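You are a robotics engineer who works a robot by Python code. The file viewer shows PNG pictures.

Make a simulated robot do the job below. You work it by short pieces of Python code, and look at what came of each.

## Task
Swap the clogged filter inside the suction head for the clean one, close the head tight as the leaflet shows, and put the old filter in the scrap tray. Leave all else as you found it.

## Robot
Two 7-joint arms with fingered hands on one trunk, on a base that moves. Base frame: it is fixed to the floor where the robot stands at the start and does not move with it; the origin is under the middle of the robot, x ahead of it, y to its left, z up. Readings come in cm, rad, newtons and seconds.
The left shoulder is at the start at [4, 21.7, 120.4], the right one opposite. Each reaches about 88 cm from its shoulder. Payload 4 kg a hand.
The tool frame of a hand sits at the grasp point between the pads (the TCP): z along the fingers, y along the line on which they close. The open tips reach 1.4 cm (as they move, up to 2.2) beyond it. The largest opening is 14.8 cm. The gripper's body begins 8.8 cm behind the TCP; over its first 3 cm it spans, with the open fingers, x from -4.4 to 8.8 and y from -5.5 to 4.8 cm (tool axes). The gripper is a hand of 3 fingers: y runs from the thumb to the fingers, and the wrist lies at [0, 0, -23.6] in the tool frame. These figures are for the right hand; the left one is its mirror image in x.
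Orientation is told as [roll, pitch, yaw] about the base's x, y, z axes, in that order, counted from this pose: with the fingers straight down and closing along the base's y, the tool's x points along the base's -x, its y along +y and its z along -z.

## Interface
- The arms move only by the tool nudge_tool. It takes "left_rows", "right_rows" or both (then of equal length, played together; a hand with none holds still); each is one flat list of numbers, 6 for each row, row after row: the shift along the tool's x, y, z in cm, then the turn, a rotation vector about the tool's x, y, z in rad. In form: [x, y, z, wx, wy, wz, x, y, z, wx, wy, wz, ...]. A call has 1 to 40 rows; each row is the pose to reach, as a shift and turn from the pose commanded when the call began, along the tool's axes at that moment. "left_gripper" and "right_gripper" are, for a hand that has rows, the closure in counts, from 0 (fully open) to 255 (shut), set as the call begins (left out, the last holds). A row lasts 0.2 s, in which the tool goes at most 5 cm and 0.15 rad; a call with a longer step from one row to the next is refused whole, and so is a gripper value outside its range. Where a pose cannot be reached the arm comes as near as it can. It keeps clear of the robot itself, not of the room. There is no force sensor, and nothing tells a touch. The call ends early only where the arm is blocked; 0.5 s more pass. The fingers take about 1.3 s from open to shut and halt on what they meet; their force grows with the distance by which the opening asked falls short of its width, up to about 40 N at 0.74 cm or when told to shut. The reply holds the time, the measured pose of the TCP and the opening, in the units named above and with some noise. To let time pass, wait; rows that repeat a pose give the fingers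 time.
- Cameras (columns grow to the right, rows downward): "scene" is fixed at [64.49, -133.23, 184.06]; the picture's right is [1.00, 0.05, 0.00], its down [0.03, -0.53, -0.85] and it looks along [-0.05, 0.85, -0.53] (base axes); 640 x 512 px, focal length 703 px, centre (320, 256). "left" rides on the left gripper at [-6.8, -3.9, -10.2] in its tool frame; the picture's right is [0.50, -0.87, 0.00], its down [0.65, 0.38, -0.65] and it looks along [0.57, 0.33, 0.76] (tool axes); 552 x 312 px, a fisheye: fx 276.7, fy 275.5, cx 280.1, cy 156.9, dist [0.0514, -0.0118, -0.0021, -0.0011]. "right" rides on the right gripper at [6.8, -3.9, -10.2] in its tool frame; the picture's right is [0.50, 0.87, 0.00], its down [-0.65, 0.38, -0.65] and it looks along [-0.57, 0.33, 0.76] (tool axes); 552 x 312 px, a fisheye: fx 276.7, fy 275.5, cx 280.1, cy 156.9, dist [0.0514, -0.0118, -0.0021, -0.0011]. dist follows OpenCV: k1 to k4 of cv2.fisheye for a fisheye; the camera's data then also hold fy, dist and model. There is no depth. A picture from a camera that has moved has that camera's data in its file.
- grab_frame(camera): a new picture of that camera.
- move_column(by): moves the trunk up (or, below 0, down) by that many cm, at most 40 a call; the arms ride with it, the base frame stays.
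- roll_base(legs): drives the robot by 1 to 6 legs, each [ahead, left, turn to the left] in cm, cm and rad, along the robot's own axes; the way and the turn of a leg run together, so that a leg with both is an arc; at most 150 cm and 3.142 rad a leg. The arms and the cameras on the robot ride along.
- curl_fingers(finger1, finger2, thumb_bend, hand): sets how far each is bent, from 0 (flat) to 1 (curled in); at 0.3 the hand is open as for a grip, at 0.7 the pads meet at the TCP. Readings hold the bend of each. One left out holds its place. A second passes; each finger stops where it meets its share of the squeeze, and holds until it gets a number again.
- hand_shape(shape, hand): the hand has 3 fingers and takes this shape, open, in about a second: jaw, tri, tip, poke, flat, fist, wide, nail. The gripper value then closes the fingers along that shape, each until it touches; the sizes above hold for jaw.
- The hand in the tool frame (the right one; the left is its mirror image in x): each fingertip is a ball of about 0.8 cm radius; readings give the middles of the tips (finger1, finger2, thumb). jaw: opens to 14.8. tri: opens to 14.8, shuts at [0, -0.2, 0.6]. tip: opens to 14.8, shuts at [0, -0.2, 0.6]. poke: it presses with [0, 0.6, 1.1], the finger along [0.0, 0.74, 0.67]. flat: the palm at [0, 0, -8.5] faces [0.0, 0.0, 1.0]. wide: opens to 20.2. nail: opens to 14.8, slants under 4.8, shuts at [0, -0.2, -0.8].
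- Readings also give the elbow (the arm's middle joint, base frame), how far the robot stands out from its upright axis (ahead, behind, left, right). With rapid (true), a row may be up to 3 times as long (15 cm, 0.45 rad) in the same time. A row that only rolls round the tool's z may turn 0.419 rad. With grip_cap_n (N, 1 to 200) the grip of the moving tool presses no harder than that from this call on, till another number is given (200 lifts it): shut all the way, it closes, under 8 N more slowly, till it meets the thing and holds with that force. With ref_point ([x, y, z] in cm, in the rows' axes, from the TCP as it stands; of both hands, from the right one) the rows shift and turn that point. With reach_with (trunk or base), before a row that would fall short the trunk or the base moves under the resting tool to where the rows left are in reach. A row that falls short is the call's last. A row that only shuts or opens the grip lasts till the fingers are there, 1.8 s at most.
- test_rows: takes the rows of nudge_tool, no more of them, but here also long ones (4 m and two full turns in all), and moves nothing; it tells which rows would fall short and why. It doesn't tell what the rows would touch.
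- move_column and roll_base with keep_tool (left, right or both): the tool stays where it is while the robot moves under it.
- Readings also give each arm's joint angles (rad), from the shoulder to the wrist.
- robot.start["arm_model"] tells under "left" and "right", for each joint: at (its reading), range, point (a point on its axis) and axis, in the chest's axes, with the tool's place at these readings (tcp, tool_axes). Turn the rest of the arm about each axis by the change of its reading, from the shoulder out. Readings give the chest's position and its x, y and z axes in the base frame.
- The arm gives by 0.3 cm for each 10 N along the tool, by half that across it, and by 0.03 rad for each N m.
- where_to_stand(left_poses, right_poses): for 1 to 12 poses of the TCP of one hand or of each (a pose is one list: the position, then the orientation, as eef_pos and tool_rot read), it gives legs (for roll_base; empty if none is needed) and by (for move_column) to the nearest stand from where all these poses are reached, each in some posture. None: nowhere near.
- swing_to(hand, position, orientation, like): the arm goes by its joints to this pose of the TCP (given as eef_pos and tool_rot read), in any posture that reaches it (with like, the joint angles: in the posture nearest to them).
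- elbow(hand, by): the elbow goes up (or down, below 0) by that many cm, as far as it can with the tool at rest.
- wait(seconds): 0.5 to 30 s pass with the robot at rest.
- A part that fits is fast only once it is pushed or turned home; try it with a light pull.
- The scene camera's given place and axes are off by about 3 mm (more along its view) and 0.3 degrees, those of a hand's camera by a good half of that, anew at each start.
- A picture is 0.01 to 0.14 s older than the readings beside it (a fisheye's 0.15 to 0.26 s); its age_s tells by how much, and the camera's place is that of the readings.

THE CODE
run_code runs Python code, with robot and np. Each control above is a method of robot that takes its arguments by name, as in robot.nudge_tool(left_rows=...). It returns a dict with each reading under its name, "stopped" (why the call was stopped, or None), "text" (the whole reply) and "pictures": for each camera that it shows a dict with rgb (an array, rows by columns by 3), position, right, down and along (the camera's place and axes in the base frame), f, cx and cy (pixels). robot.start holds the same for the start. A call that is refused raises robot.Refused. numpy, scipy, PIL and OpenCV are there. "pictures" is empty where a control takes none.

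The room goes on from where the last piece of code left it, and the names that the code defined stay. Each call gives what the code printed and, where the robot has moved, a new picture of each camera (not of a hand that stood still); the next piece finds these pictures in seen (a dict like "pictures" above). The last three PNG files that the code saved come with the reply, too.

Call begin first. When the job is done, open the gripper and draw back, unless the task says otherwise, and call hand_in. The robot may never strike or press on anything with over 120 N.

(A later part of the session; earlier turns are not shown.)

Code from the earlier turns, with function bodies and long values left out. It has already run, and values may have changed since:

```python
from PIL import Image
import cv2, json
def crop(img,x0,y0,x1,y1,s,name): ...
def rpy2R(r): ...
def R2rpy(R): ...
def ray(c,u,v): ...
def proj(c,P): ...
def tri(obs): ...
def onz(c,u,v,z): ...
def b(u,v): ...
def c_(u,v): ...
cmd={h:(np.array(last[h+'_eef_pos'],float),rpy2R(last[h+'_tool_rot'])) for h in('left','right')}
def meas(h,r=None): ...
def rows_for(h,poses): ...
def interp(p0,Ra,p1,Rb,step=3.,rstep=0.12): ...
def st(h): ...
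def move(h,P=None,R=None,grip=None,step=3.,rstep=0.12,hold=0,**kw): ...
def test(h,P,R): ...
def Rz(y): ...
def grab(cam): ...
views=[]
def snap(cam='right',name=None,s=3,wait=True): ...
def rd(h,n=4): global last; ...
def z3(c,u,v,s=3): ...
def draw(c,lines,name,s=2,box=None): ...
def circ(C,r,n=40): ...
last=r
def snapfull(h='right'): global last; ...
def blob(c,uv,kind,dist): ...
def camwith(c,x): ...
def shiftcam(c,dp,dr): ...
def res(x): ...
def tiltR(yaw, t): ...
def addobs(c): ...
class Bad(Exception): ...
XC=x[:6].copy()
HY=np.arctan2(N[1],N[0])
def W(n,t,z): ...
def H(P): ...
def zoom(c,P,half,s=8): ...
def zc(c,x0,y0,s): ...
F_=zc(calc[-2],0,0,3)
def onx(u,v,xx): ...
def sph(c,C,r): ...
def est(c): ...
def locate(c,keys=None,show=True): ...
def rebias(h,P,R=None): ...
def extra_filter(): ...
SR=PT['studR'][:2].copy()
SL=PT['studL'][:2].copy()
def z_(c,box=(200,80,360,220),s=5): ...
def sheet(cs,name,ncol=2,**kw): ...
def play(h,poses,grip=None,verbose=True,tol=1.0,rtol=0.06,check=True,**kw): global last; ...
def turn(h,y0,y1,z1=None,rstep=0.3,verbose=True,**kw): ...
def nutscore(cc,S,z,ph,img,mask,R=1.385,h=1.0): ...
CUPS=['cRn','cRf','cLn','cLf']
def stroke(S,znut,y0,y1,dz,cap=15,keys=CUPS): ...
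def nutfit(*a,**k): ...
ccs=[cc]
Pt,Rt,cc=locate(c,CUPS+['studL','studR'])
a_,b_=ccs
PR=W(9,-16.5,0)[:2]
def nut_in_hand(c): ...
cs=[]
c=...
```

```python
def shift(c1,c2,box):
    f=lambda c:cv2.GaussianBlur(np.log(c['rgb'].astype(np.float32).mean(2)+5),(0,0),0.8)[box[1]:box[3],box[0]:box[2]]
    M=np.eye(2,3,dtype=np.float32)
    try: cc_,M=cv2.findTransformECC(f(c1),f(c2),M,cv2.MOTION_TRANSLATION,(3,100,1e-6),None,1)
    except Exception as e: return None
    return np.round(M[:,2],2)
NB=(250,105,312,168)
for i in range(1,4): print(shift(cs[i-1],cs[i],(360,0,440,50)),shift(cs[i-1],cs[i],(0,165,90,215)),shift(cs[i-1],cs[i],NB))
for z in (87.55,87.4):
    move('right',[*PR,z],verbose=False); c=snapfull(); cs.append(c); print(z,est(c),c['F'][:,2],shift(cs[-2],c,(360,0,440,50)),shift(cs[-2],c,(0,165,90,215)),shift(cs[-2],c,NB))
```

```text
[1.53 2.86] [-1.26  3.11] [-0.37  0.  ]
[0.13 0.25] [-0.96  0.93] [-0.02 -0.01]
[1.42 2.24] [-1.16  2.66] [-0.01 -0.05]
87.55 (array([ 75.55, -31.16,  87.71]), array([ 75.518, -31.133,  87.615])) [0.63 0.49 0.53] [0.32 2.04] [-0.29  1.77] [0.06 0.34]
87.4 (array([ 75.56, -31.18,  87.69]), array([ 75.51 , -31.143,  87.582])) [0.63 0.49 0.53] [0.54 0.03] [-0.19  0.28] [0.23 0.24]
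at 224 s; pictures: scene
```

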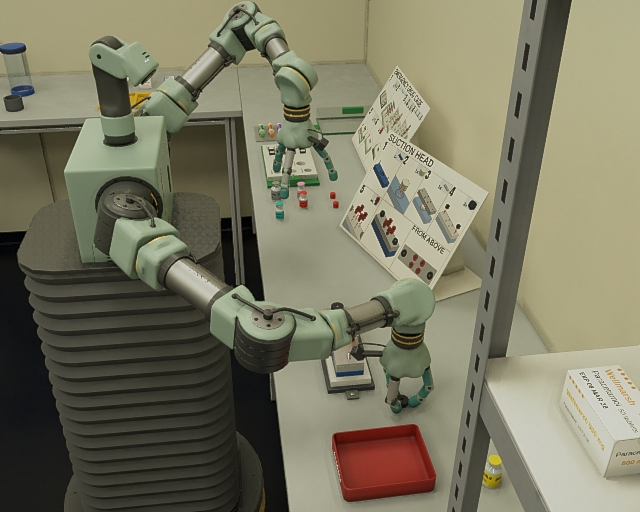

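```python
move('right',[*PR,87.6]); move('right',grip=180,hold=2)
c=snapfull(); cN=camwith(c,XC); print(nutfit(cN,np.array([75.53,-31.15]),87.55))
move('right',[*PR,91],step=1); cR=snapfull()
move('right',[*PR,99]); move('right',[*SL,99],grip=186); move('right',[*SL,96])
c2=snapfull(); Pt,Rt,cc=locate(c2,CUPS+['studL','studR'])
sheet([c,cR,c2],'a.png',3,box=(225,70,335,200),s=5)
```

```text
right t 224.4 pos [ 75.56 -31.17  87.69] rpy [-0.002, 0.003, -0.499] err [ 0.066 -0.083  0.09 ] [-0.     0.004  0.001] gap 2.4 q [1.269, 0.908, -1.339, 1.374, -2.335, 1.848, 2.115]
right t 226.0 pos [ 75.41 -31.16  87.5 ] rpy [-0.002, 0.003, -0.499] err [-0.084 -0.073 -0.1  ] [-0.     0.004  0.001] gap 4.41 q [1.269, 0.911, -1.339, 1.379, -2.335, 1.848, 2.117]
(87.603, 0.14, 0.164, 0.53)
right t 227.8 pos [ 75.42 -31.16  90.96] rpy [-0.002, 0.003, -0.499] err [-0.074 -0.073 -0.04 ] [-0.     0.004  0.001] gap 4.41 q [1.34, 0.923, -1.353, 1.403, -2.335, 1.923, 2.094]
right t 229.3 pos [ 75.47 -30.99  98.97] rpy [-0.002, 0.001, -0.499] err [-0.024  0.097 -0.03 ] [-0.001  0.002  0.001] gap 4.41 q [1.527, 0.929, -1.398, 1.414, -2.339, 2.101, 2.012]
right t 232.3 pos [62.06 -9.09 98.99] rpy [-0.002, 0.001, -0.499] err [-0.029 -0.176 -0.01 ] [-0.001  0.002  0.001] gap 4.01 q [1.435, 0.621, -1.288, 1.957, -2.416, 2.26, 2.752]
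right t 233.1 pos [62.21 -8.95 96.  ] rpy [-0.004, 0.001, -0.499] err [ 0.121 -0.036  0.   ] [-0.003  0.003  0.001] gap 4.01 q [1.375, 0.623, -1.302, 1.957, -2.449, 2.215, 2.768]
vis ['studL'] TCP [62.21  -9.051 96.121] read [62.28 -8.99 96.06] cmd [62.089 -8.914 96.   ] rpy [-0.003  0.002 -0.499] res 0.011363036337627364
at 234 s; pictures: scene, right, a.png
```

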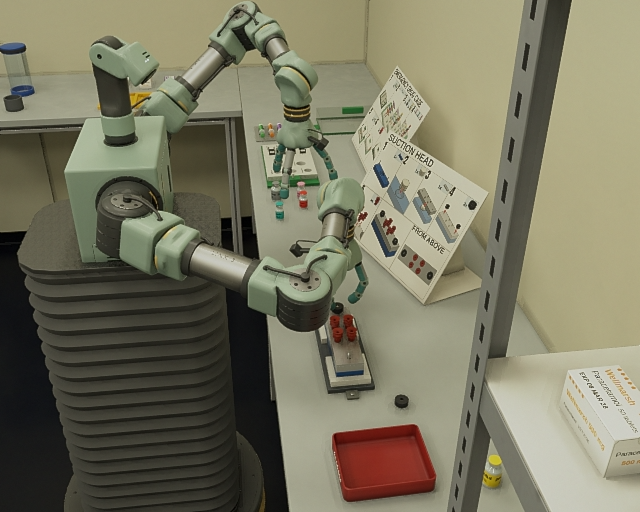

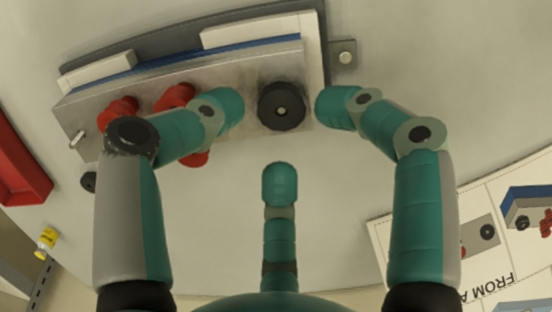

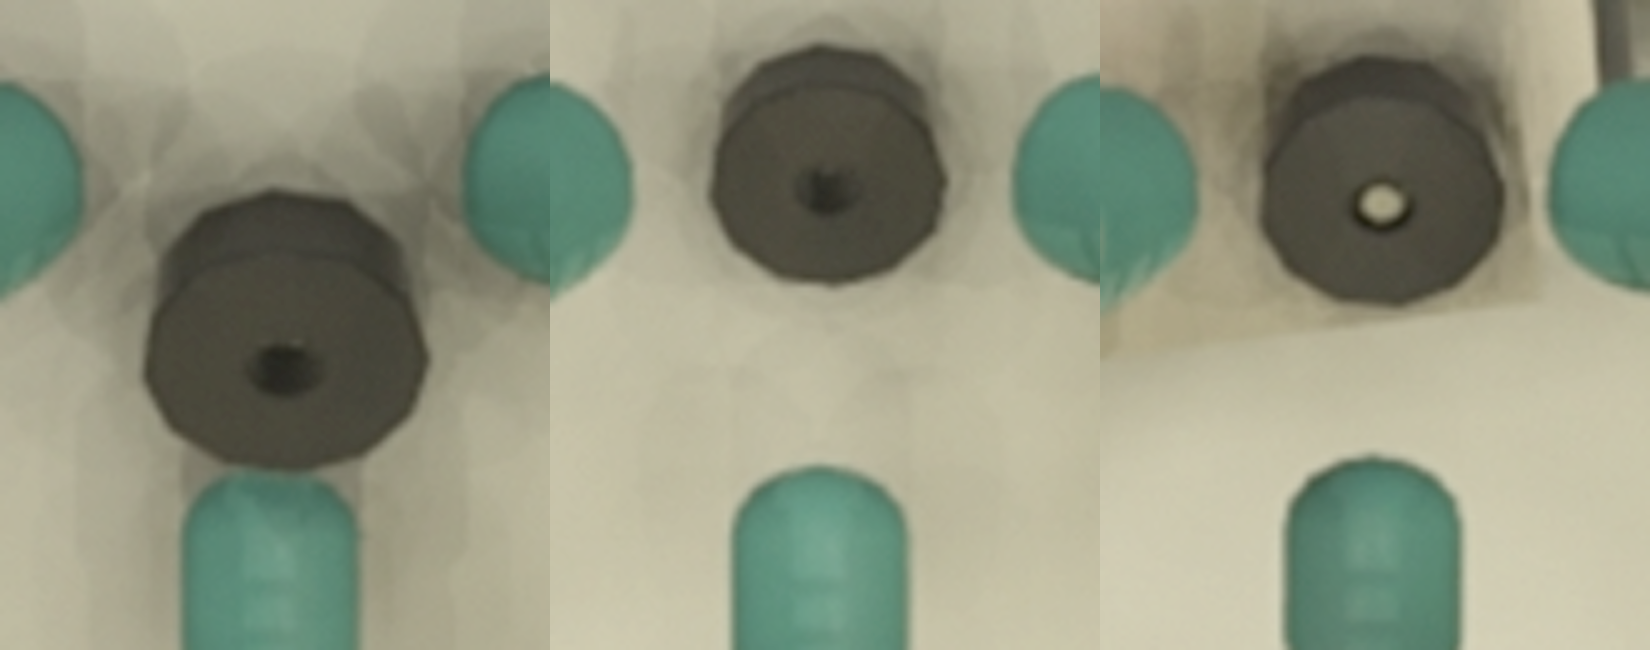

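```python
def stroke2(S,znut,y0,y1,dz,cap=15,keys=CUPS,slow=False,back=True):
    move('right',[*S,znut+0.15],verbose=False,step=0.8)
    move('right',grip=255,hold=2,grip_cap_n=cap,verbose=False); g0=last['right_finger_gap']
    if slow: turn('right',y0,y0+0.6*np.sign(y1-y0),rstep=0.08,verbose=False); ya=y0+0.6*np.sign(y1-y0)
    else: ya=y0
    turn('right',ya,y1,z1=znut+0.15+dz,rstep=0.25)
    move('right',grip=186,hold=2,verbose=False)
    c=snapfull(); Pt,Rt,cc=locate(c,keys); f=nutfit(cc,S,znut+dz); print('gap',g0,'nut',f)
    if back: turn('right',y1,y0,rstep=0.35,verbose=False)
    return c,f
turn('right',-0.5,-0.3)
zn=93.41; cs=[]
for i in range(3):
    c,f=stroke2(SL,zn,-0.3,5.1,0.086,cap=25 if i==0 else 15,slow=i==0); cs.append(c); d=f[0]-zn; zn=f[0]
    if d<0.02: break
sheet(cs,'a.png',3,box=(225,90,335,200),s=5)
Image.fromarray(cs[-1]['rgb']).resize((1104,624),Image.BICUBIC).save('b.png')
```

```text
right t 234.2 pos [62.24 -8.98 96.01] rpy [-0.004, 0.002, -0.302] err [ 0.151 -0.066  0.01 ] [-0.003  0.003 -0.002] gap 4.01 q [1.396, 0.628, -1.335, 1.953, -2.414, 2.175, 2.599]
right t 244.6 pos [62.17 -8.92 93.54] rpy [-0.009, -0.001, -1.185] err [ 0.081 -0.006 -0.106] [-0.004  0.008 -0.002] gap 2.36 q [1.848, 0.574, -2.044, 1.957, -1.869, 1.414, -2.442]
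vis ['cRf', 'cLn', 'cLf'] TCP [62.163 -9.036 93.746] read [62.11 -8.91 93.65] cmd [62.089 -8.914 93.646] rpy [-0.004 -0.003 -1.188] res 0.14038665648999427
gap 2.33 nut (93.456, 0.278, 0.005, 0.4)
right t 259.2 pos [62.16 -8.95 93.71] rpy [0.0, 0.001, -1.185] err [ 0.071 -0.036  0.018] [ 0.001  0.    -0.002] gap 2.18 q [1.866, 0.576, -2.047, 1.958, -1.855, 1.408, -2.447]
vis ['cRf', 'cLn', 'cLf'] TCP [62.24  -8.845 93.658] read [62.17 -8.97 93.69] cmd [62.089 -8.914 93.692] rpy [ 0.001 -0.001 -1.188] res 0.14317627349186068
gap 2.21 nut (93.553, 0.275, 0.135, 0.39)
right t 272.9 pos [62.12 -8.94 93.62] rpy [-0.004, 0.002, -1.188] err [ 0.031 -0.026 -0.169] [ 0.     0.004 -0.005] gap 2.03 q [1.871, 0.574, -2.051, 1.957, -1.845, 1.408, -2.447]
vis ['cRf', 'cLn', 'cLf'] TCP [62.175 -8.844 93.8  ] read [62.17 -8.82 93.77] cmd [62.089 -8.914 93.789] rpy [-0.002  0.    -1.19 ] res 0.29122947267308064
gap 2.03 nut (93.618, 0.14, 0.144, 0.42)
at 279 s; pictures: scene, right, a.png, b.png
```

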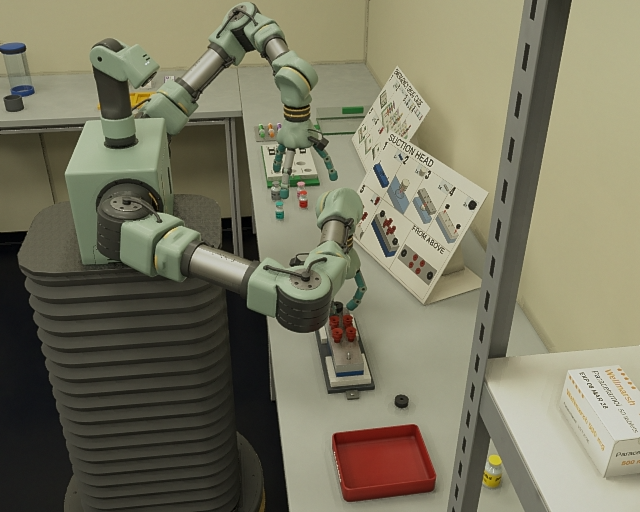

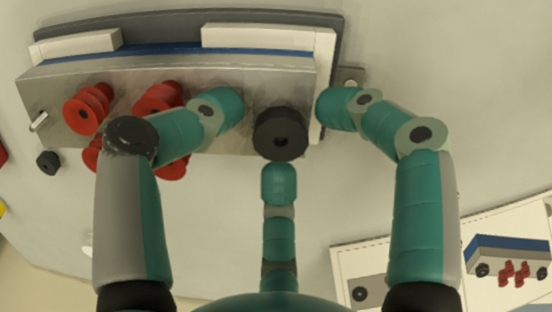

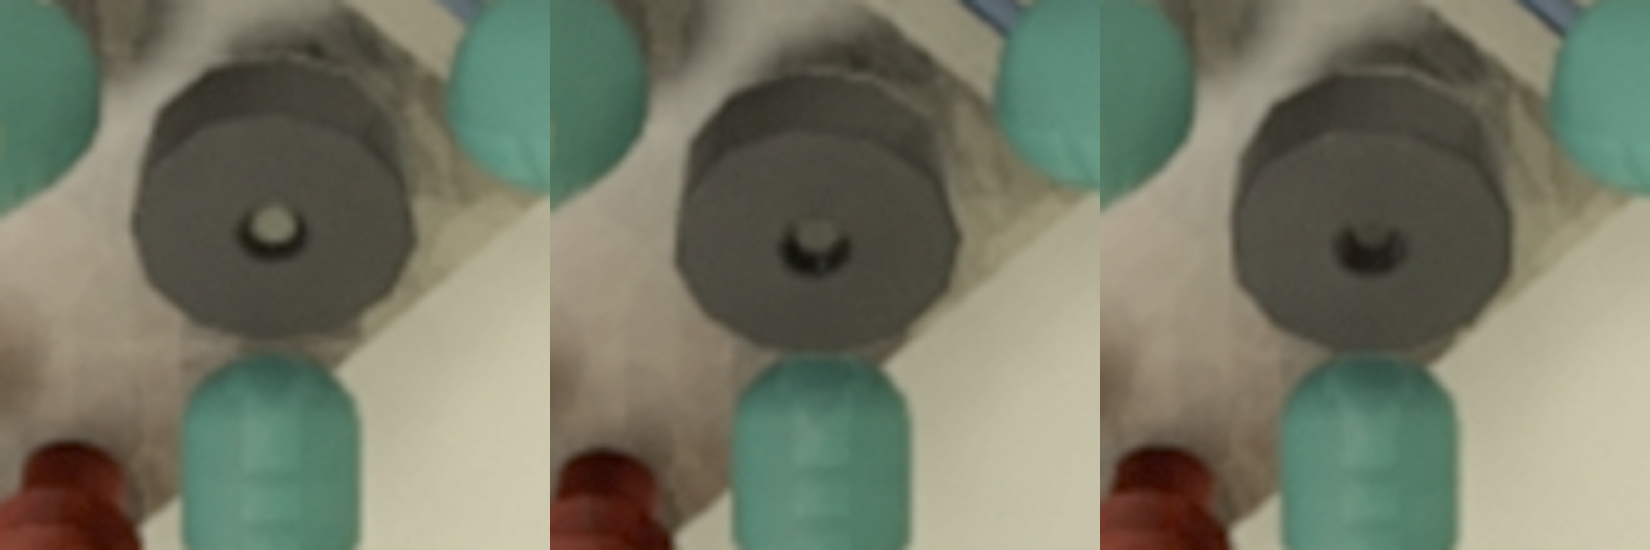

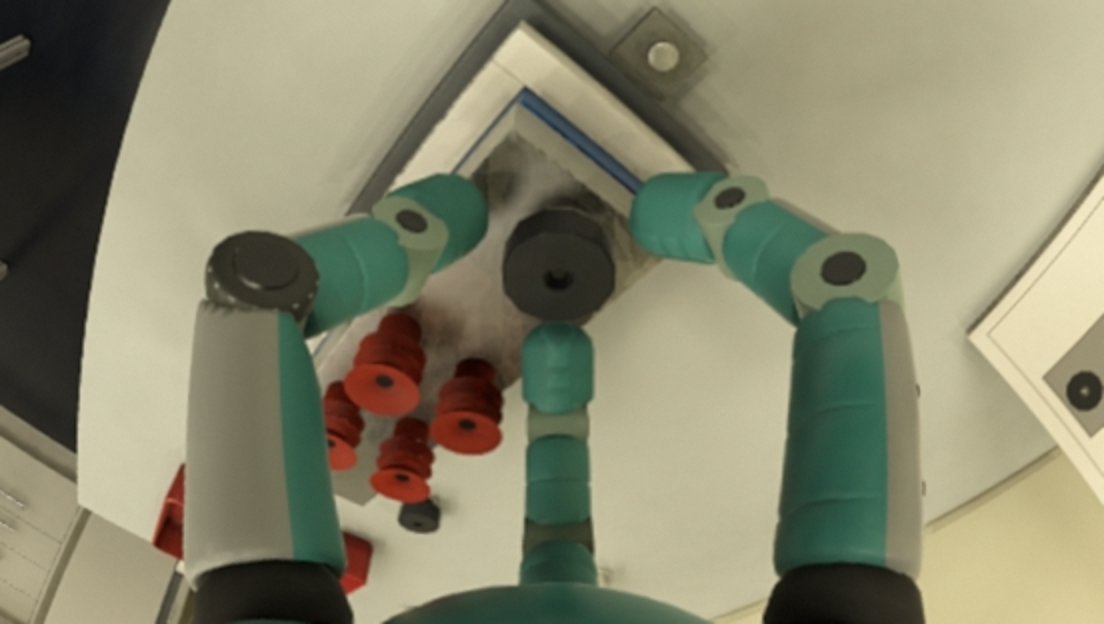

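```python
cs=[]
for i in range(4):
    c,f=stroke2(SL,zn,-0.3,5.1,0.086,cap=15); cs.append(c); d=f[0]-zn; zn=f[0]
sheet(cs,'a.png',2,box=(225,90,335,200),s=5)
```

```text
right t 286.8 pos [62.06 -8.86 93.71] rpy [0.0, -0.004, -1.185] err [-0.029  0.054 -0.144] [-0.004 -0.002 -0.002] gap 2.35 q [1.871, 0.571, -2.056, 1.96, -1.852, 1.405, -2.44]
vis ['cRf', 'cLn', 'cLf'] TCP [62.173 -8.844 93.816] read [62.15 -8.87 93.77] cmd [62.089 -8.914 93.854] rpy [ 0.    -0.003 -1.188] res 0.06232242574705538
gap 2.32 nut (93.759, 0.278, 0.146, 0.46)
right t 300.5 pos [62.03 -8.78 93.96] rpy [-0.001, 0.0, -1.187] err [-0.059  0.134 -0.035] [-0.     0.001 -0.004] gap 2.28 q [1.874, 0.572, -2.051, 1.96, -1.845, 1.408, -2.445]
vis ['cRf', 'cLn', 'cLf'] TCP [62.15  -8.779 93.928] read [62.06 -8.78 93.95] cmd [62.089 -8.914 93.995] rpy [-0.002  0.001 -1.188] res 0.17320536276739062
gap 2.22 nut (93.825, 0.463, 0.126, 0.46)
right t 314.5 pos [62.1  -8.86 93.89] rpy [-0.001, -0.003, -1.185] err [ 0.011  0.054 -0.171] [-0.003 -0.    -0.002] gap 2.28 q [1.883, 0.571, -2.058, 1.962, -1.841, 1.408, -2.443]
vis ['cRf', 'cLn', 'cLf'] TCP [62.108 -8.843 94.049] read [62.13 -8.86 93.88] cmd [62.089 -8.914 94.061] rpy [-0.002 -0.002 -1.185] res 0.1566891900421865
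gap 2.28 nut (93.79, 0.472, 0.157, 0.44)
right t 328.5 pos [62.04 -9.02 93.9 ] rpy [-0.002, 0.0, -1.183] err [-0.049 -0.106 -0.126] [-0.001  0.002  0.   ] gap 2.51 q [1.887, 0.567, -2.07, 1.96, -1.833, 1.391, -2.443]
vis ['cRf', 'cLn', 'cLf'] TCP [62.189 -8.848 93.965] read [62.06 -9.03 93.89] cmd [62.089 -8.914 94.026] rpy [-0.002 -0.001 -1.185] res 0.09589081232931562
gap 2.49 nut (93.812, 0.431, 0.085, 0.39)
at 335 s; pictures: scene, a.png
```

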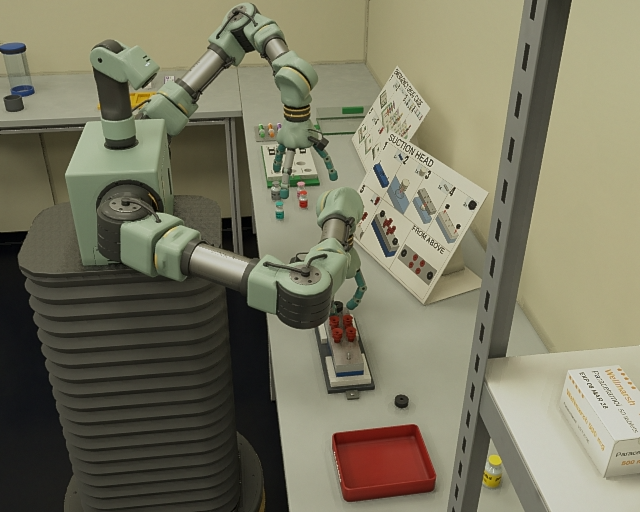

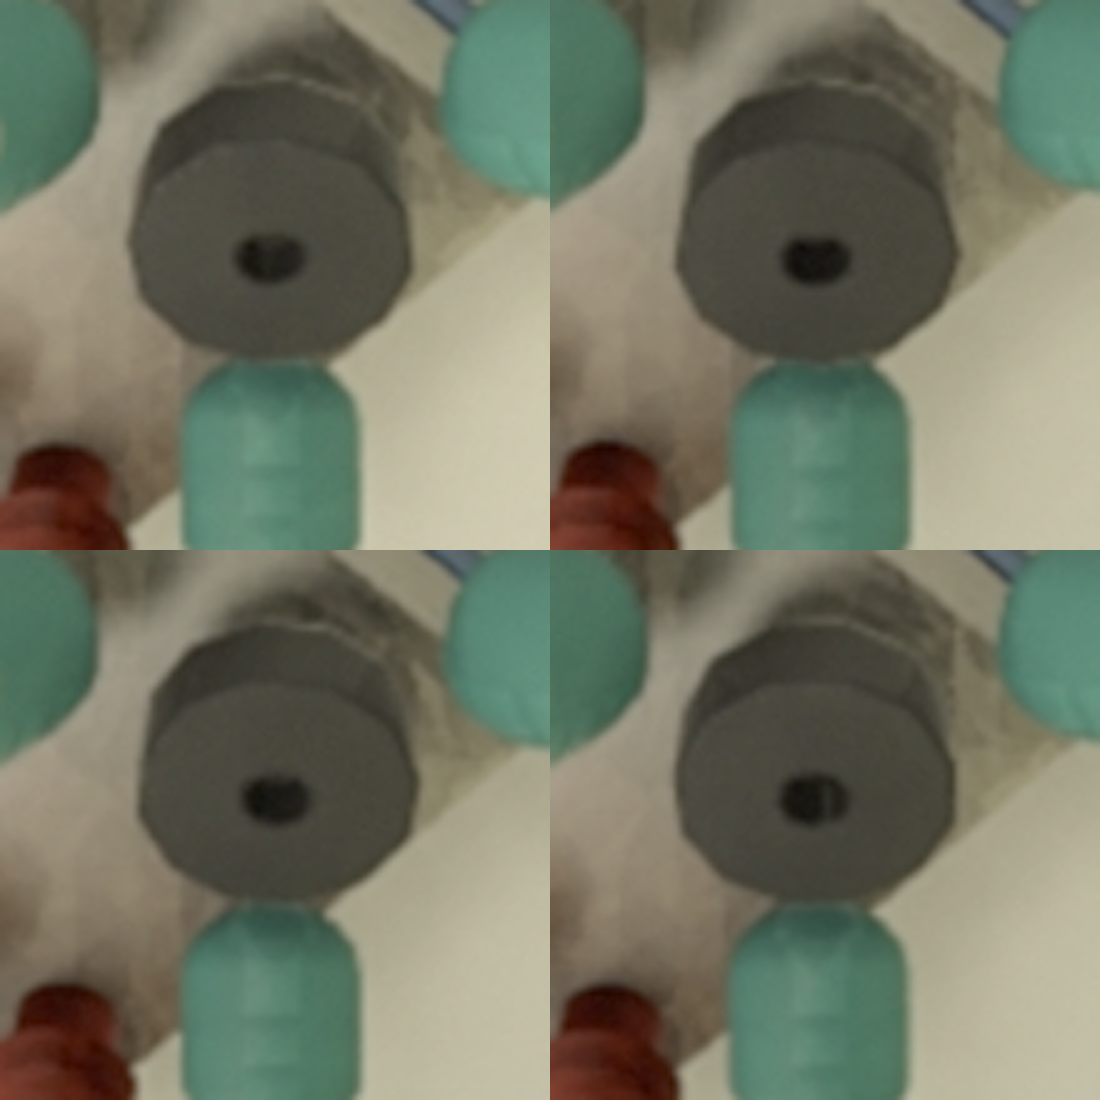

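```python
move('right',[*SL,93.95]); move('right',grip=255,hold=3,grip_cap_n=8)
cs=[snapfull()]
for z in (94.25,94.7):
    move('right',[*SL,z],step=0.15); c=snapfull(); cs.append(c)
    print('nut shift',shift(cs[0],c,NB),'head shift',shift(cs[0],c,(20,20,200,90)),'nest',shift(cs[0],c,(290,0,370,60)))
    if last['right_eef_pos'][2]<z-0.25: break
sheet(cs,'a.png',1,box=(0,0,400,200),s=3)
```

```text
right t 335.1 pos [61.99 -8.91 93.96] rpy [0.0, 0.006, -0.308] err [-0.099  0.004  0.01 ] [ 0.002  0.006 -0.008] gap 4.11 q [1.436, 0.639, -1.438, 1.96, -2.332, 2.039, 2.688]
right t 336.9 pos [62.07 -8.92 93.92] rpy [0.001, 0.003, -0.305] err [-0.019 -0.006 -0.03 ] [ 0.002  0.003 -0.005] gap 2.22 q [1.436, 0.639, -1.438, 1.958, -2.332, 2.037, 2.684]
right t 338.2 pos [62.14 -9.03 94.25] rpy [0.001, 0.003, -0.305] err [ 0.051 -0.116  0.   ] [ 0.002  0.003 -0.005] gap 2.22 q [1.443, 0.639, -1.436, 1.957, -2.328, 2.042, 2.683]
nut shift [-0.06 -0.18] head shift [ 2.74 -2.2 ] nest [-0.55 -1.64]
right t 340.0 pos [62.13 -8.86 94.57] rpy [-0.001, 0.003, -0.305] err [ 0.041  0.054 -0.13 ] [-0.     0.003 -0.005] gap 2.22 q [1.454, 0.637, -1.435, 1.957, -2.321, 2.051, 2.679]
nut shift [-0.62 -0.54] head shift [ 5.81 -4.78] nest [-2.61 -3.61]
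at 340 s; pictures: scene, right, a.png
```

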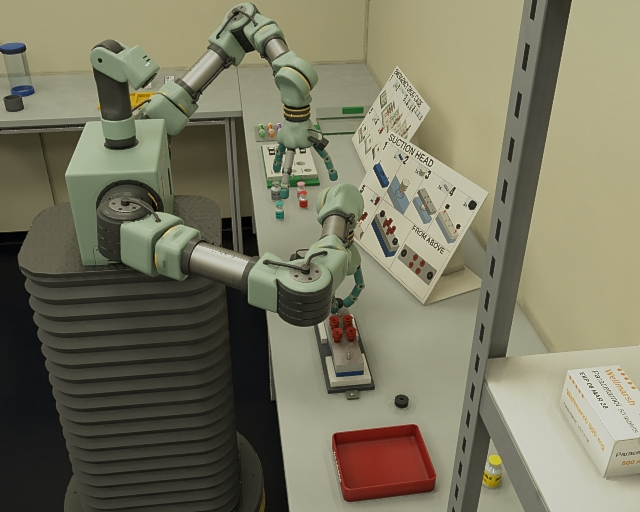

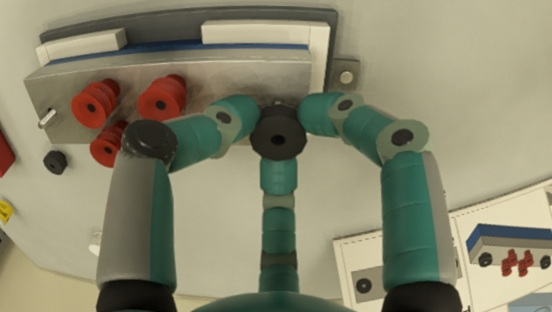

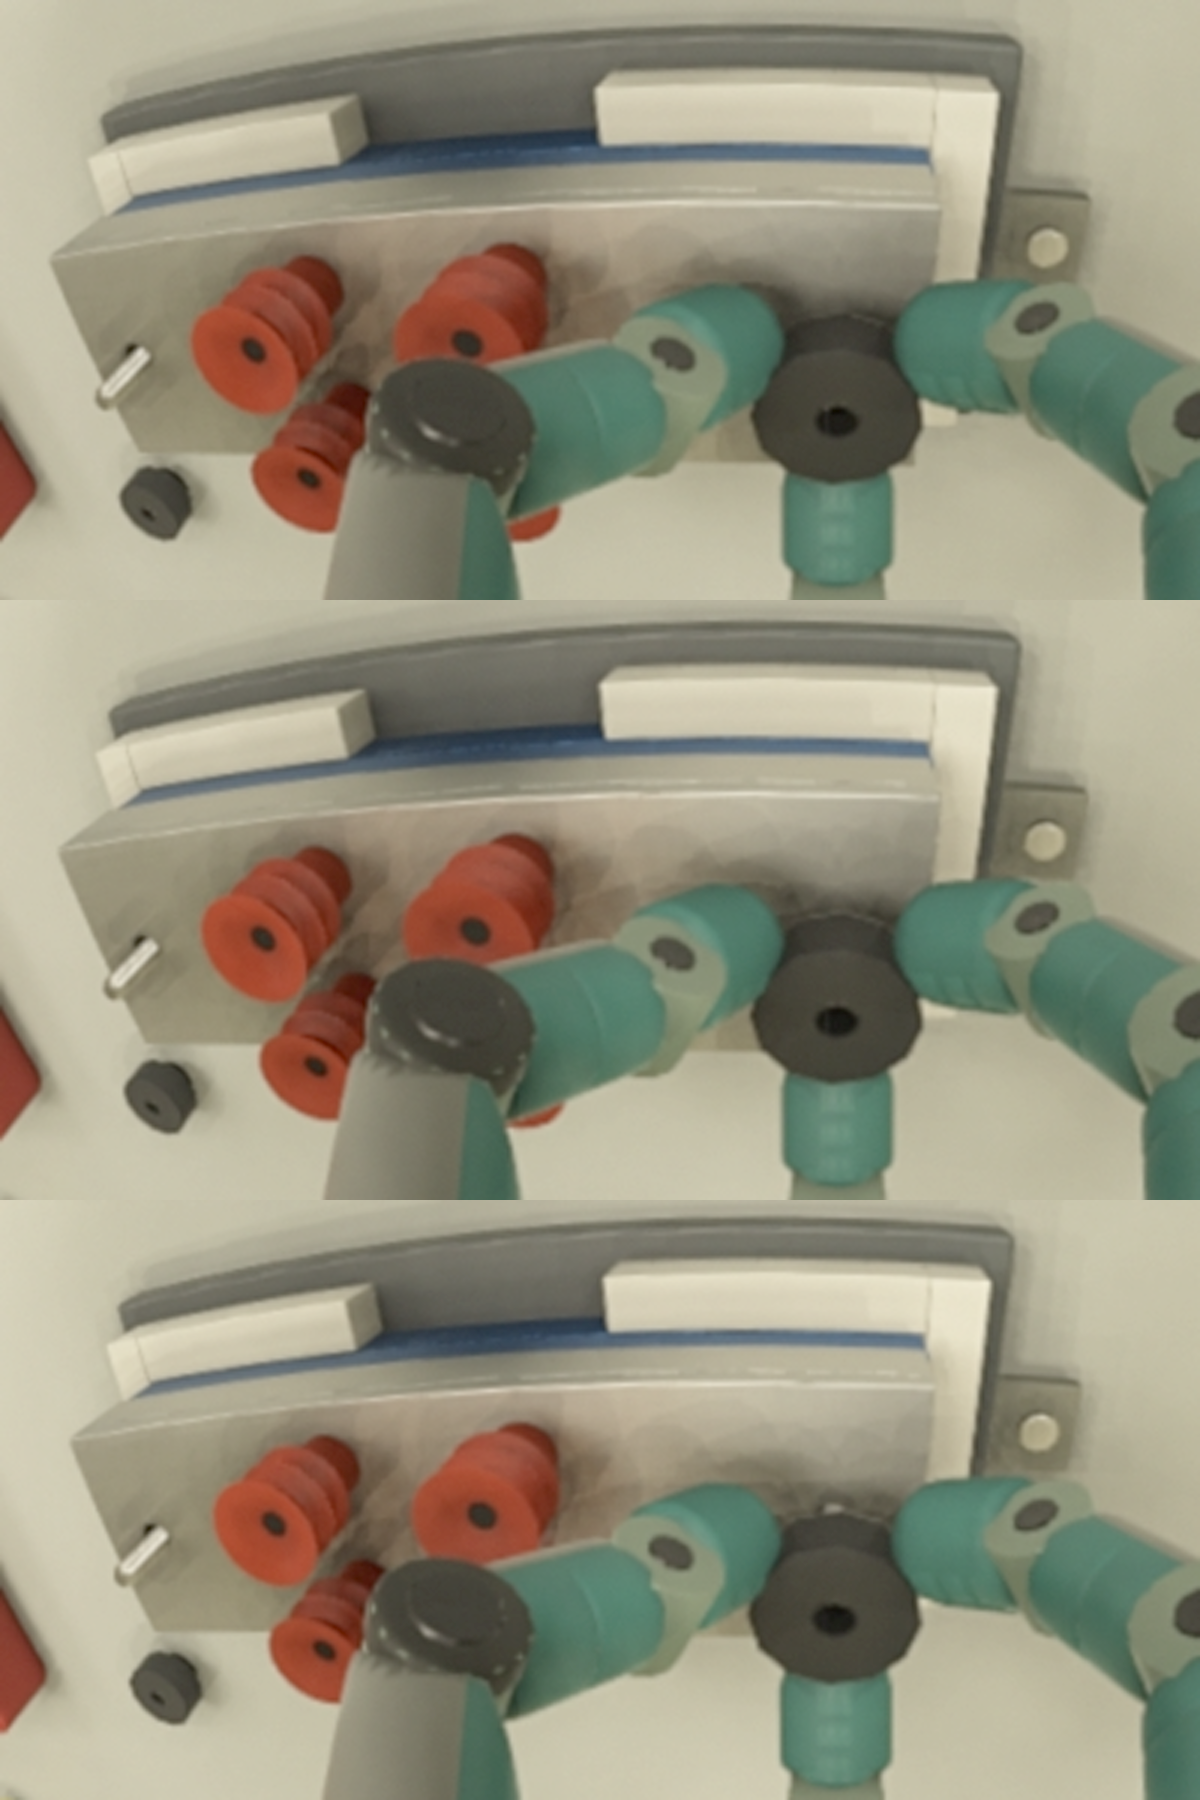

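```python
move('right',[*SL,96.2],step=0.3); move('right',[*SL,98],step=1)
cmd['left']=meas('left'); move('left',W(-8,45,112))
PL=W(1,19.5,0)[:2]
move('right',[*PL,98],Rz(0)); move('right',[*PL,88.6],step=1.5)
cs=[]
for z in (88.0,87.8,87.6):
    move('right',[*PL,z],verbose=False); c=snapfull(); cs.append(c); print(z,est(c), shift(cs[0],c,NB))
```

```text
right t 341.8 pos [62.01 -8.83 96.15] rpy [0.001, 0.003, -0.305] err [-0.079  0.084 -0.05 ] [ 0.002  0.003 -0.005] gap 2.28 q [1.482, 0.639, -1.426, 1.958, -2.304, 2.072, 2.67]
right t 342.5 pos [62.01 -8.95 97.84] rpy [0.001, 0.003, -0.305] err [-0.079 -0.036 -0.16 ] [ 0.002  0.003 -0.005] gap 2.28 q [1.517, 0.639, -1.415, 1.958, -2.281, 2.1, 2.66]
left t 344.3 pos [ 47.18  26.19 111.94] rpy [0.001, -0.005, -0.301] err [-0.062  0.067 -0.06 ] [0. 0. 0.] gap 14.77 q [2.419, 0.813, -2.082, 2.169, -1.543, 1.681, -1.4]
right t 346.2 pos [60.91  2.93 97.93] rpy [-0.003, 0.004, 0.0] err [ 0.037  0.162 -0.07 ] [-0.003  0.004  0.   ] gap 2.26 q [1.546, 0.323, -1.463, 1.775, -2.269, 2.059, 2.508]
right t 348.0 pos [60.9   2.78 88.74] rpy [-0.003, 0.004, -0.002] err [0.027 0.012 0.14 ] [-0.003  0.004 -0.002] gap 2.26 q [1.375, 0.325, -1.529, 1.752, -2.382, 1.93, 2.55]
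88.0 (array([60.82,  2.78, 88.  ]), array([60.929,  2.809, 87.991])) [0. 0.]
87.8 (array([60.75,  2.72, 87.73]), array([60.719,  2.669, 87.881])) [-0.03  0.01]
87.6 (array([60.81,  2.73, 87.6 ]), array([60.909,  2.849, 87.741])) [0.04 0.17]
at 351 s; pictures: scene, right, left
```

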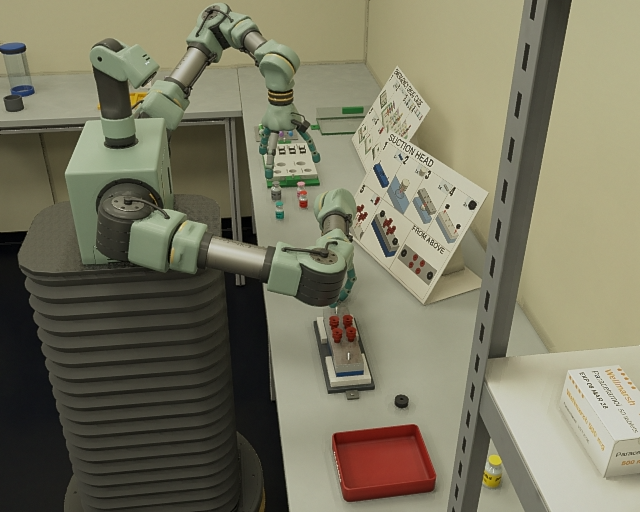

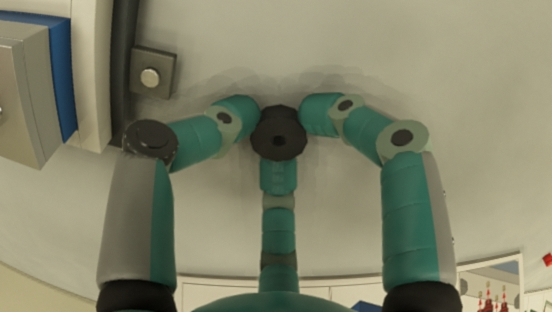

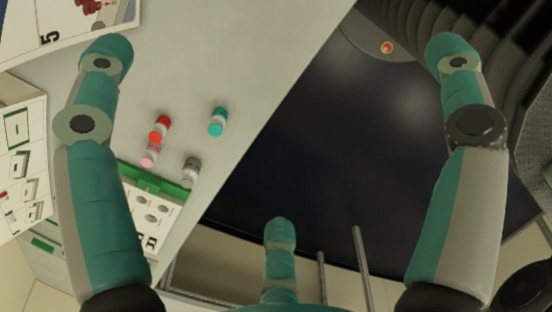

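```python
move('right',grip=180,hold=2); move('right',[*PL,91],step=1); cL=snapfull()
move('right',[*PL,100])
robot.hand_shape(shape='jaw',hand='right')
YC=HY+np.pi/2
move('right',W(-1.16,0,100),Rz(YC),grip=72)
c1=snapfull(); locate(c1,CUPS+['studL'])
move('right',W(-1.16,0,95),step=1.5)
c=snapfull(); Pt,Rt,cc=locate(c,CUPS); print(H(Pt),c['F'])
Image.fromarray(c['rgb']).resize((1656,936),Image.BICUBIC).save('a.png')
```

```text
right t 352.8 pos [60.83  2.77 87.56] rpy [-0.003, 0.004, 0.0] err [-0.043  0.002 -0.04 ] [-0.003  0.004  0.   ] gap 4.28 q [1.356, 0.325, -1.536, 1.747, -2.395, 1.915, 2.555]
right t 354.0 pos [60.73  2.83 90.95] rpy [-0.003, 0.004, 0.0] err [-0.143  0.062 -0.05 ] [-0.003  0.004  0.   ] gap 4.28 q [1.415, 0.328, -1.511, 1.77, -2.356, 1.963, 2.546]
right t 355.7 pos [61.09  2.88 99.82] rpy [-0.003, 0.004, -0.002] err [ 0.217  0.112 -0.18 ] [-0.003  0.004 -0.002] gap 4.28 q [1.583, 0.323, -1.452, 1.766, -2.243, 2.082, 2.492]
right t 360.9 pos [ 62.46 -16.63  99.93] rpy [0.004, 0.002, 1.761] err [ 0.045  0.16  -0.07 ] [-0.003  0.004  0.001] gap 10.47 q [1.794, 0.841, -1.73, 2.009, -2.011, 1.836, 0.567]
vis ['cRn', 'cRf', 'cLn', 'cLf'] TCP [ 62.533 -16.497  99.995] read [ 62.35 -16.66  99.9 ] cmd [ 62.415 -16.79  100.   ] rpy [ 0.007 -0.     1.758] res 0.09514655184631238
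right t 362.6 pos [ 62.38 -16.63  94.91] rpy [0.006, 0.0, 1.758] err [-0.035  0.16  -0.09 ] [-0.001  0.006 -0.002] gap 10.47 q [1.684, 0.843, -1.751, 2.019, -2.08, 1.749, 0.623]
vis ['cRn', 'cRf', 'cLn', 'cLf'] TCP [ 62.536 -16.492  94.947] read [ 62.38 -16.62  94.94] cmd [ 62.415 -16.79   95.   ] rpy [ 0.006 -0.001  1.758] res 0.09675070644141215
[-0.985  0.27  94.947] [[ 5.23  3.    0.58]
 [-5.3   3.09  0.69]
 [ 0.03 -6.07  0.58]]
at 363 s; pictures: scene, right, a.png
```

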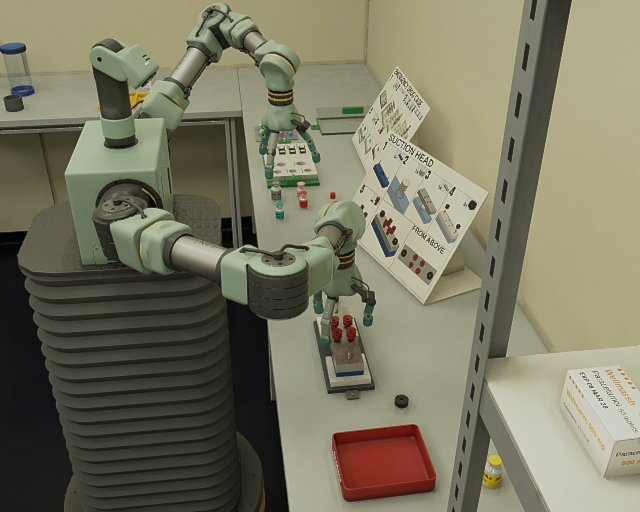

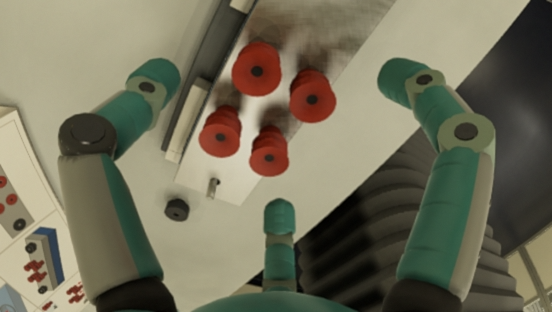

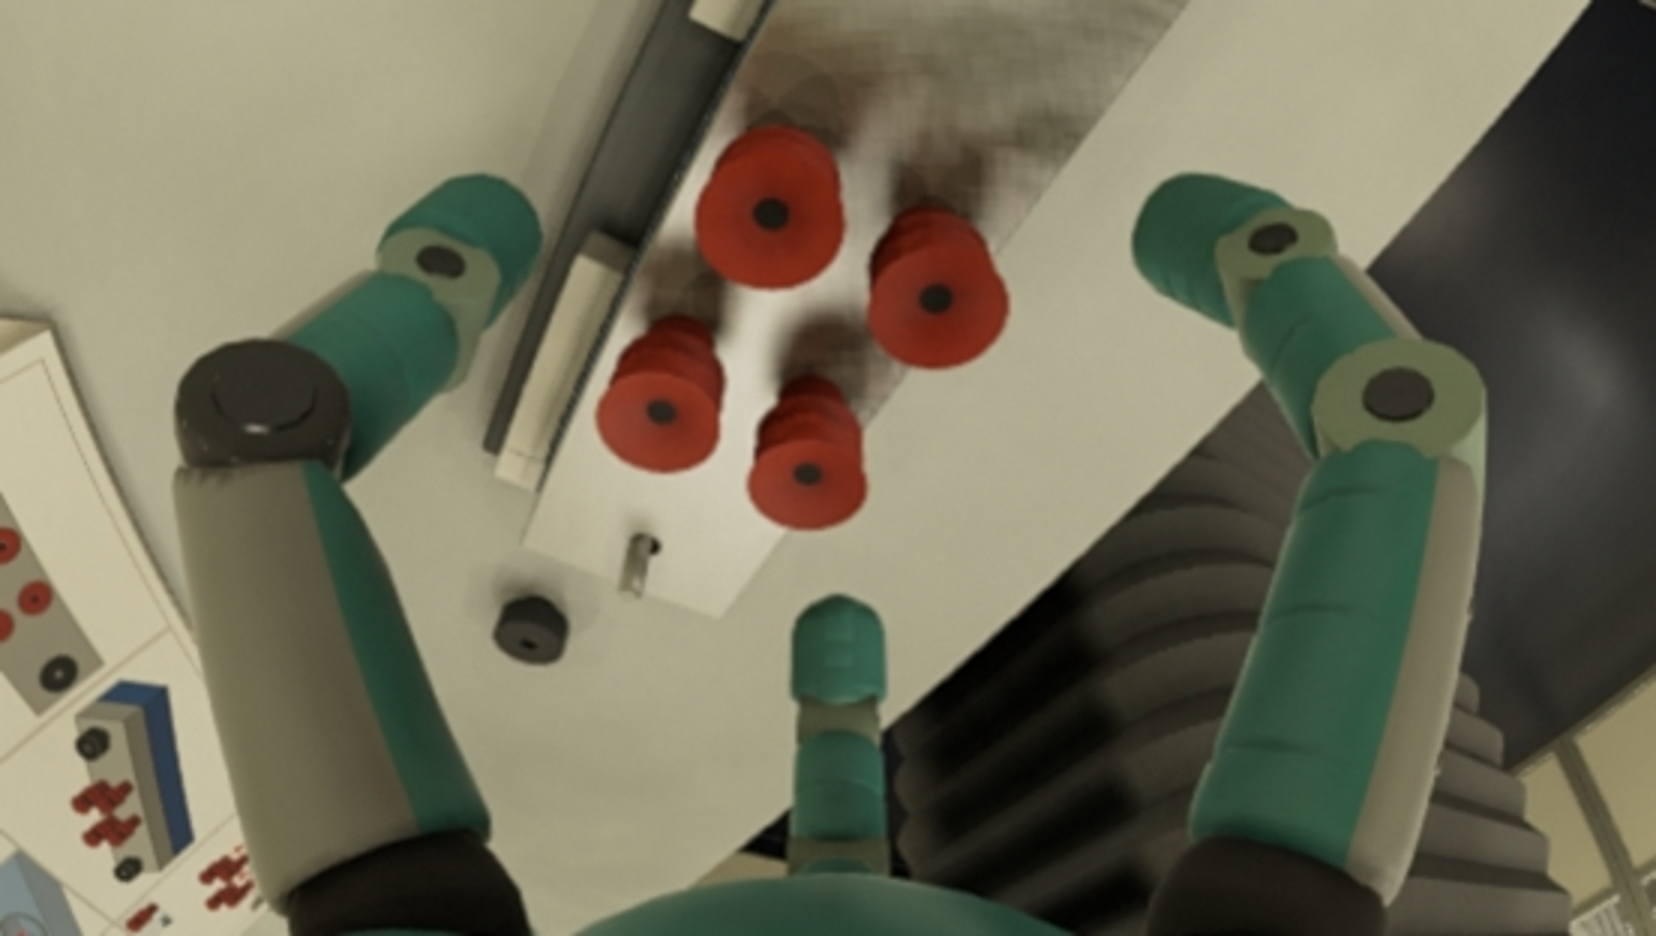

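```python
move('right',W(-1.25,-0.2,91.5),step=0.8)
c0=snapfull(); Pt,Rt,cc=locate(c0,CUPS); print(H(Pt))
move('right',grip=255,hold=4,grip_cap_n=25)
c=snapfull(); Pt,Rt,cc=locate(c,CUPS); print(H(Pt),c['F']); cG=c
sheet([c0,c],'a.png',1,box=(0,0,552,312),s=2)
```

```text
right t 364.4 pos [ 62.29 -16.96  91.53] rpy [0.004, 0.0, 1.759] err [-0.074  0.043  0.03 ] [-0.001  0.004 -0.001] gap 10.47 q [1.611, 0.846, -1.768, 2.018, -2.131, 1.689, 0.651]
vis ['cRn', 'cRf', 'cLn', 'cLf'] TCP [ 62.402 -16.755  91.482] read [ 62.26 -16.96  91.53] cmd [ 62.364 -17.003  91.5  ] rpy [ 0.008 -0.001  1.758] res 0.27737940465192423
[-1.166  0.036 91.482]
right t 367.9 pos [ 62.3  -16.87  91.53] rpy [0.004, 0.0, 1.759] err [-0.064  0.133  0.03 ] [-0.001  0.004 -0.001] gap 7.26 q [1.611, 0.846, -1.768, 2.018, -2.131, 1.689, 0.651]
vis ['cRn', 'cRf', 'cLn', 'cLf'] TCP [ 62.217 -16.777  91.404] read [ 62.2  -16.87  91.37] cmd [ 62.364 -17.003  91.5  ] rpy [ 0.005 -0.001  1.763] res 0.42713530569668023
[-1.352  0.05  91.404] [[ 1.74  1.92  0.16]
 [-1.43  1.94  0.21]
 [-0.01 -4.68  0.58]]
at 368 s; pictures: scene, right, a.png
```

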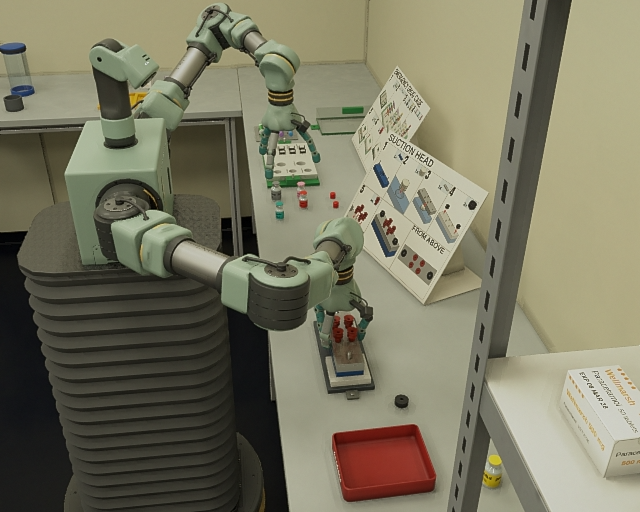

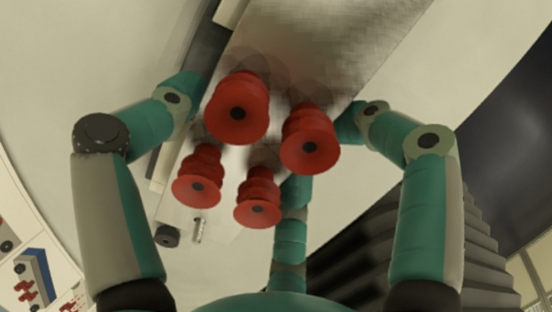

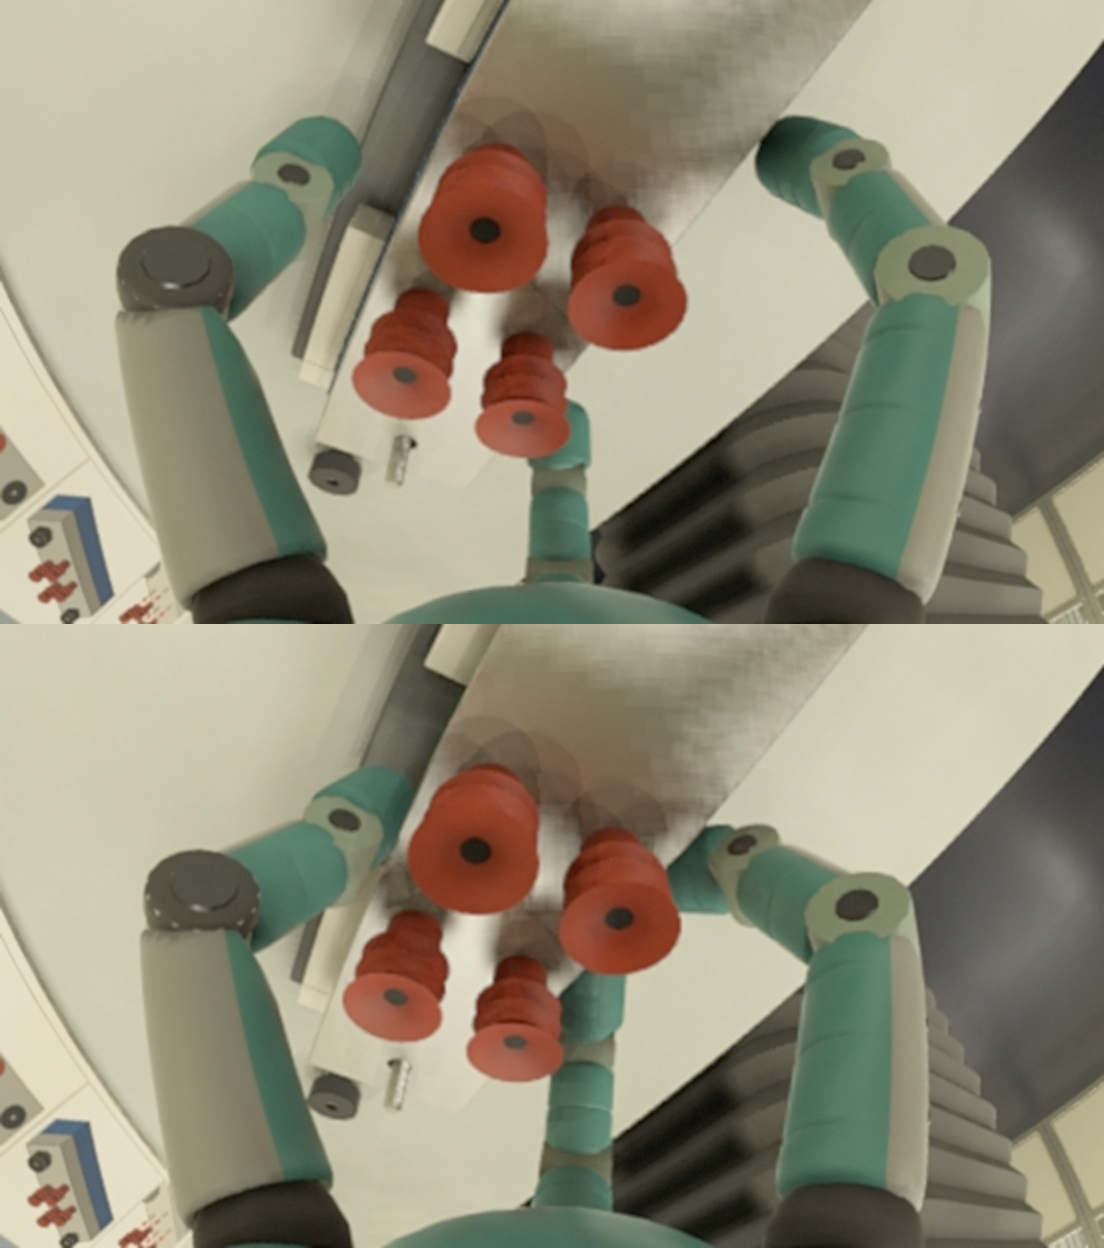

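```python
move('right',grip=85,hold=2)
move('right',W(-1.12,-0.15,91.25))
move('right',grip=255,hold=4,grip_cap_n=25)
c=snapfull(); Pt,Rt,cc=locate(c,CUPS); print(H(Pt),c['F']); cG=c; cs=[c]
for z in (91.7,92.3):
    move('right',W(-1.12,-0.15,z),step=0.15); c=snapfull(); cs.append(c); print(c['F'],shift(cG,c,(200,65,345,230)))
sheet(cs[::2],'a.png',1,box=(0,0,552,312),s=2)
sc=grab('scene'); crop(sc['rgb'],290,280,420,420,7,'b.png')
```

```text
right t 370.2 pos [ 62.25 -16.91  91.4 ] rpy [0.004, 0.0, 1.759] err [-0.114  0.093 -0.1  ] [-0.001  0.004 -0.001] gap 9.97 q [1.611, 0.846, -1.768, 2.018, -2.131, 1.689, 0.653]
right t 370.8 pos [ 62.38 -16.86  91.31] rpy [0.004, 0.0, 1.759] err [-0.102  0.07   0.06 ] [-0.001  0.004 -0.001] gap 9.97 q [1.606, 0.843, -1.77, 2.011, -2.133, 1.686, 0.653]
right t 373.2 pos [ 62.25 -16.89  91.21] rpy [0.007, 0.0, 1.76] err [-0.232  0.04  -0.04 ] [-0.001  0.007  0.   ] gap 7.28 q [1.606, 0.843, -1.77, 2.011, -2.133, 1.686, 0.651]
vis ['cRn', 'cRf', 'cLn', 'cLf'] TCP [ 62.285 -16.673  91.249] read [ 62.23 -16.9   91.18] cmd [ 62.482 -16.93   91.25 ] rpy [0.006 0.002 1.76 ] res 0.10208852284091563
[-1.266  0.139 91.249] [[ 2.97  2.13  0.44]
 [-2.5   2.02  0.47]
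 [-0.05 -4.61  0.5 ]]
right t 375.1 pos [ 62.14 -16.9   91.32] rpy [0.013, 0.001, 1.758] err [-0.342  0.03  -0.38 ] [-0.003  0.013 -0.002] gap 6.02 q [1.607, 0.845, -1.77, 2.012, -2.128, 1.689, 0.649]
[[ 1.75  1.71  0.35]
 [-1.47  1.64  0.37]
 [ 0.04 -4.77  0.62]] [-5.17 -3.58]
right t 376.7 pos [ 62.06 -16.92  91.81] rpy [0.017, 0.001, 1.756] err [-0.422  0.01  -0.49 ] [-0.004  0.017 -0.004] gap 6.06 q [1.618, 0.843, -1.766, 2.014, -2.119, 1.703, 0.646]
[[ 1.91  1.73  0.39]
 [-1.54  1.69  0.37]
 [-0.04 -4.91  0.61]] [-6.28 -5.39]
at 377 s; pictures: scene, right, a.png, b.png
```

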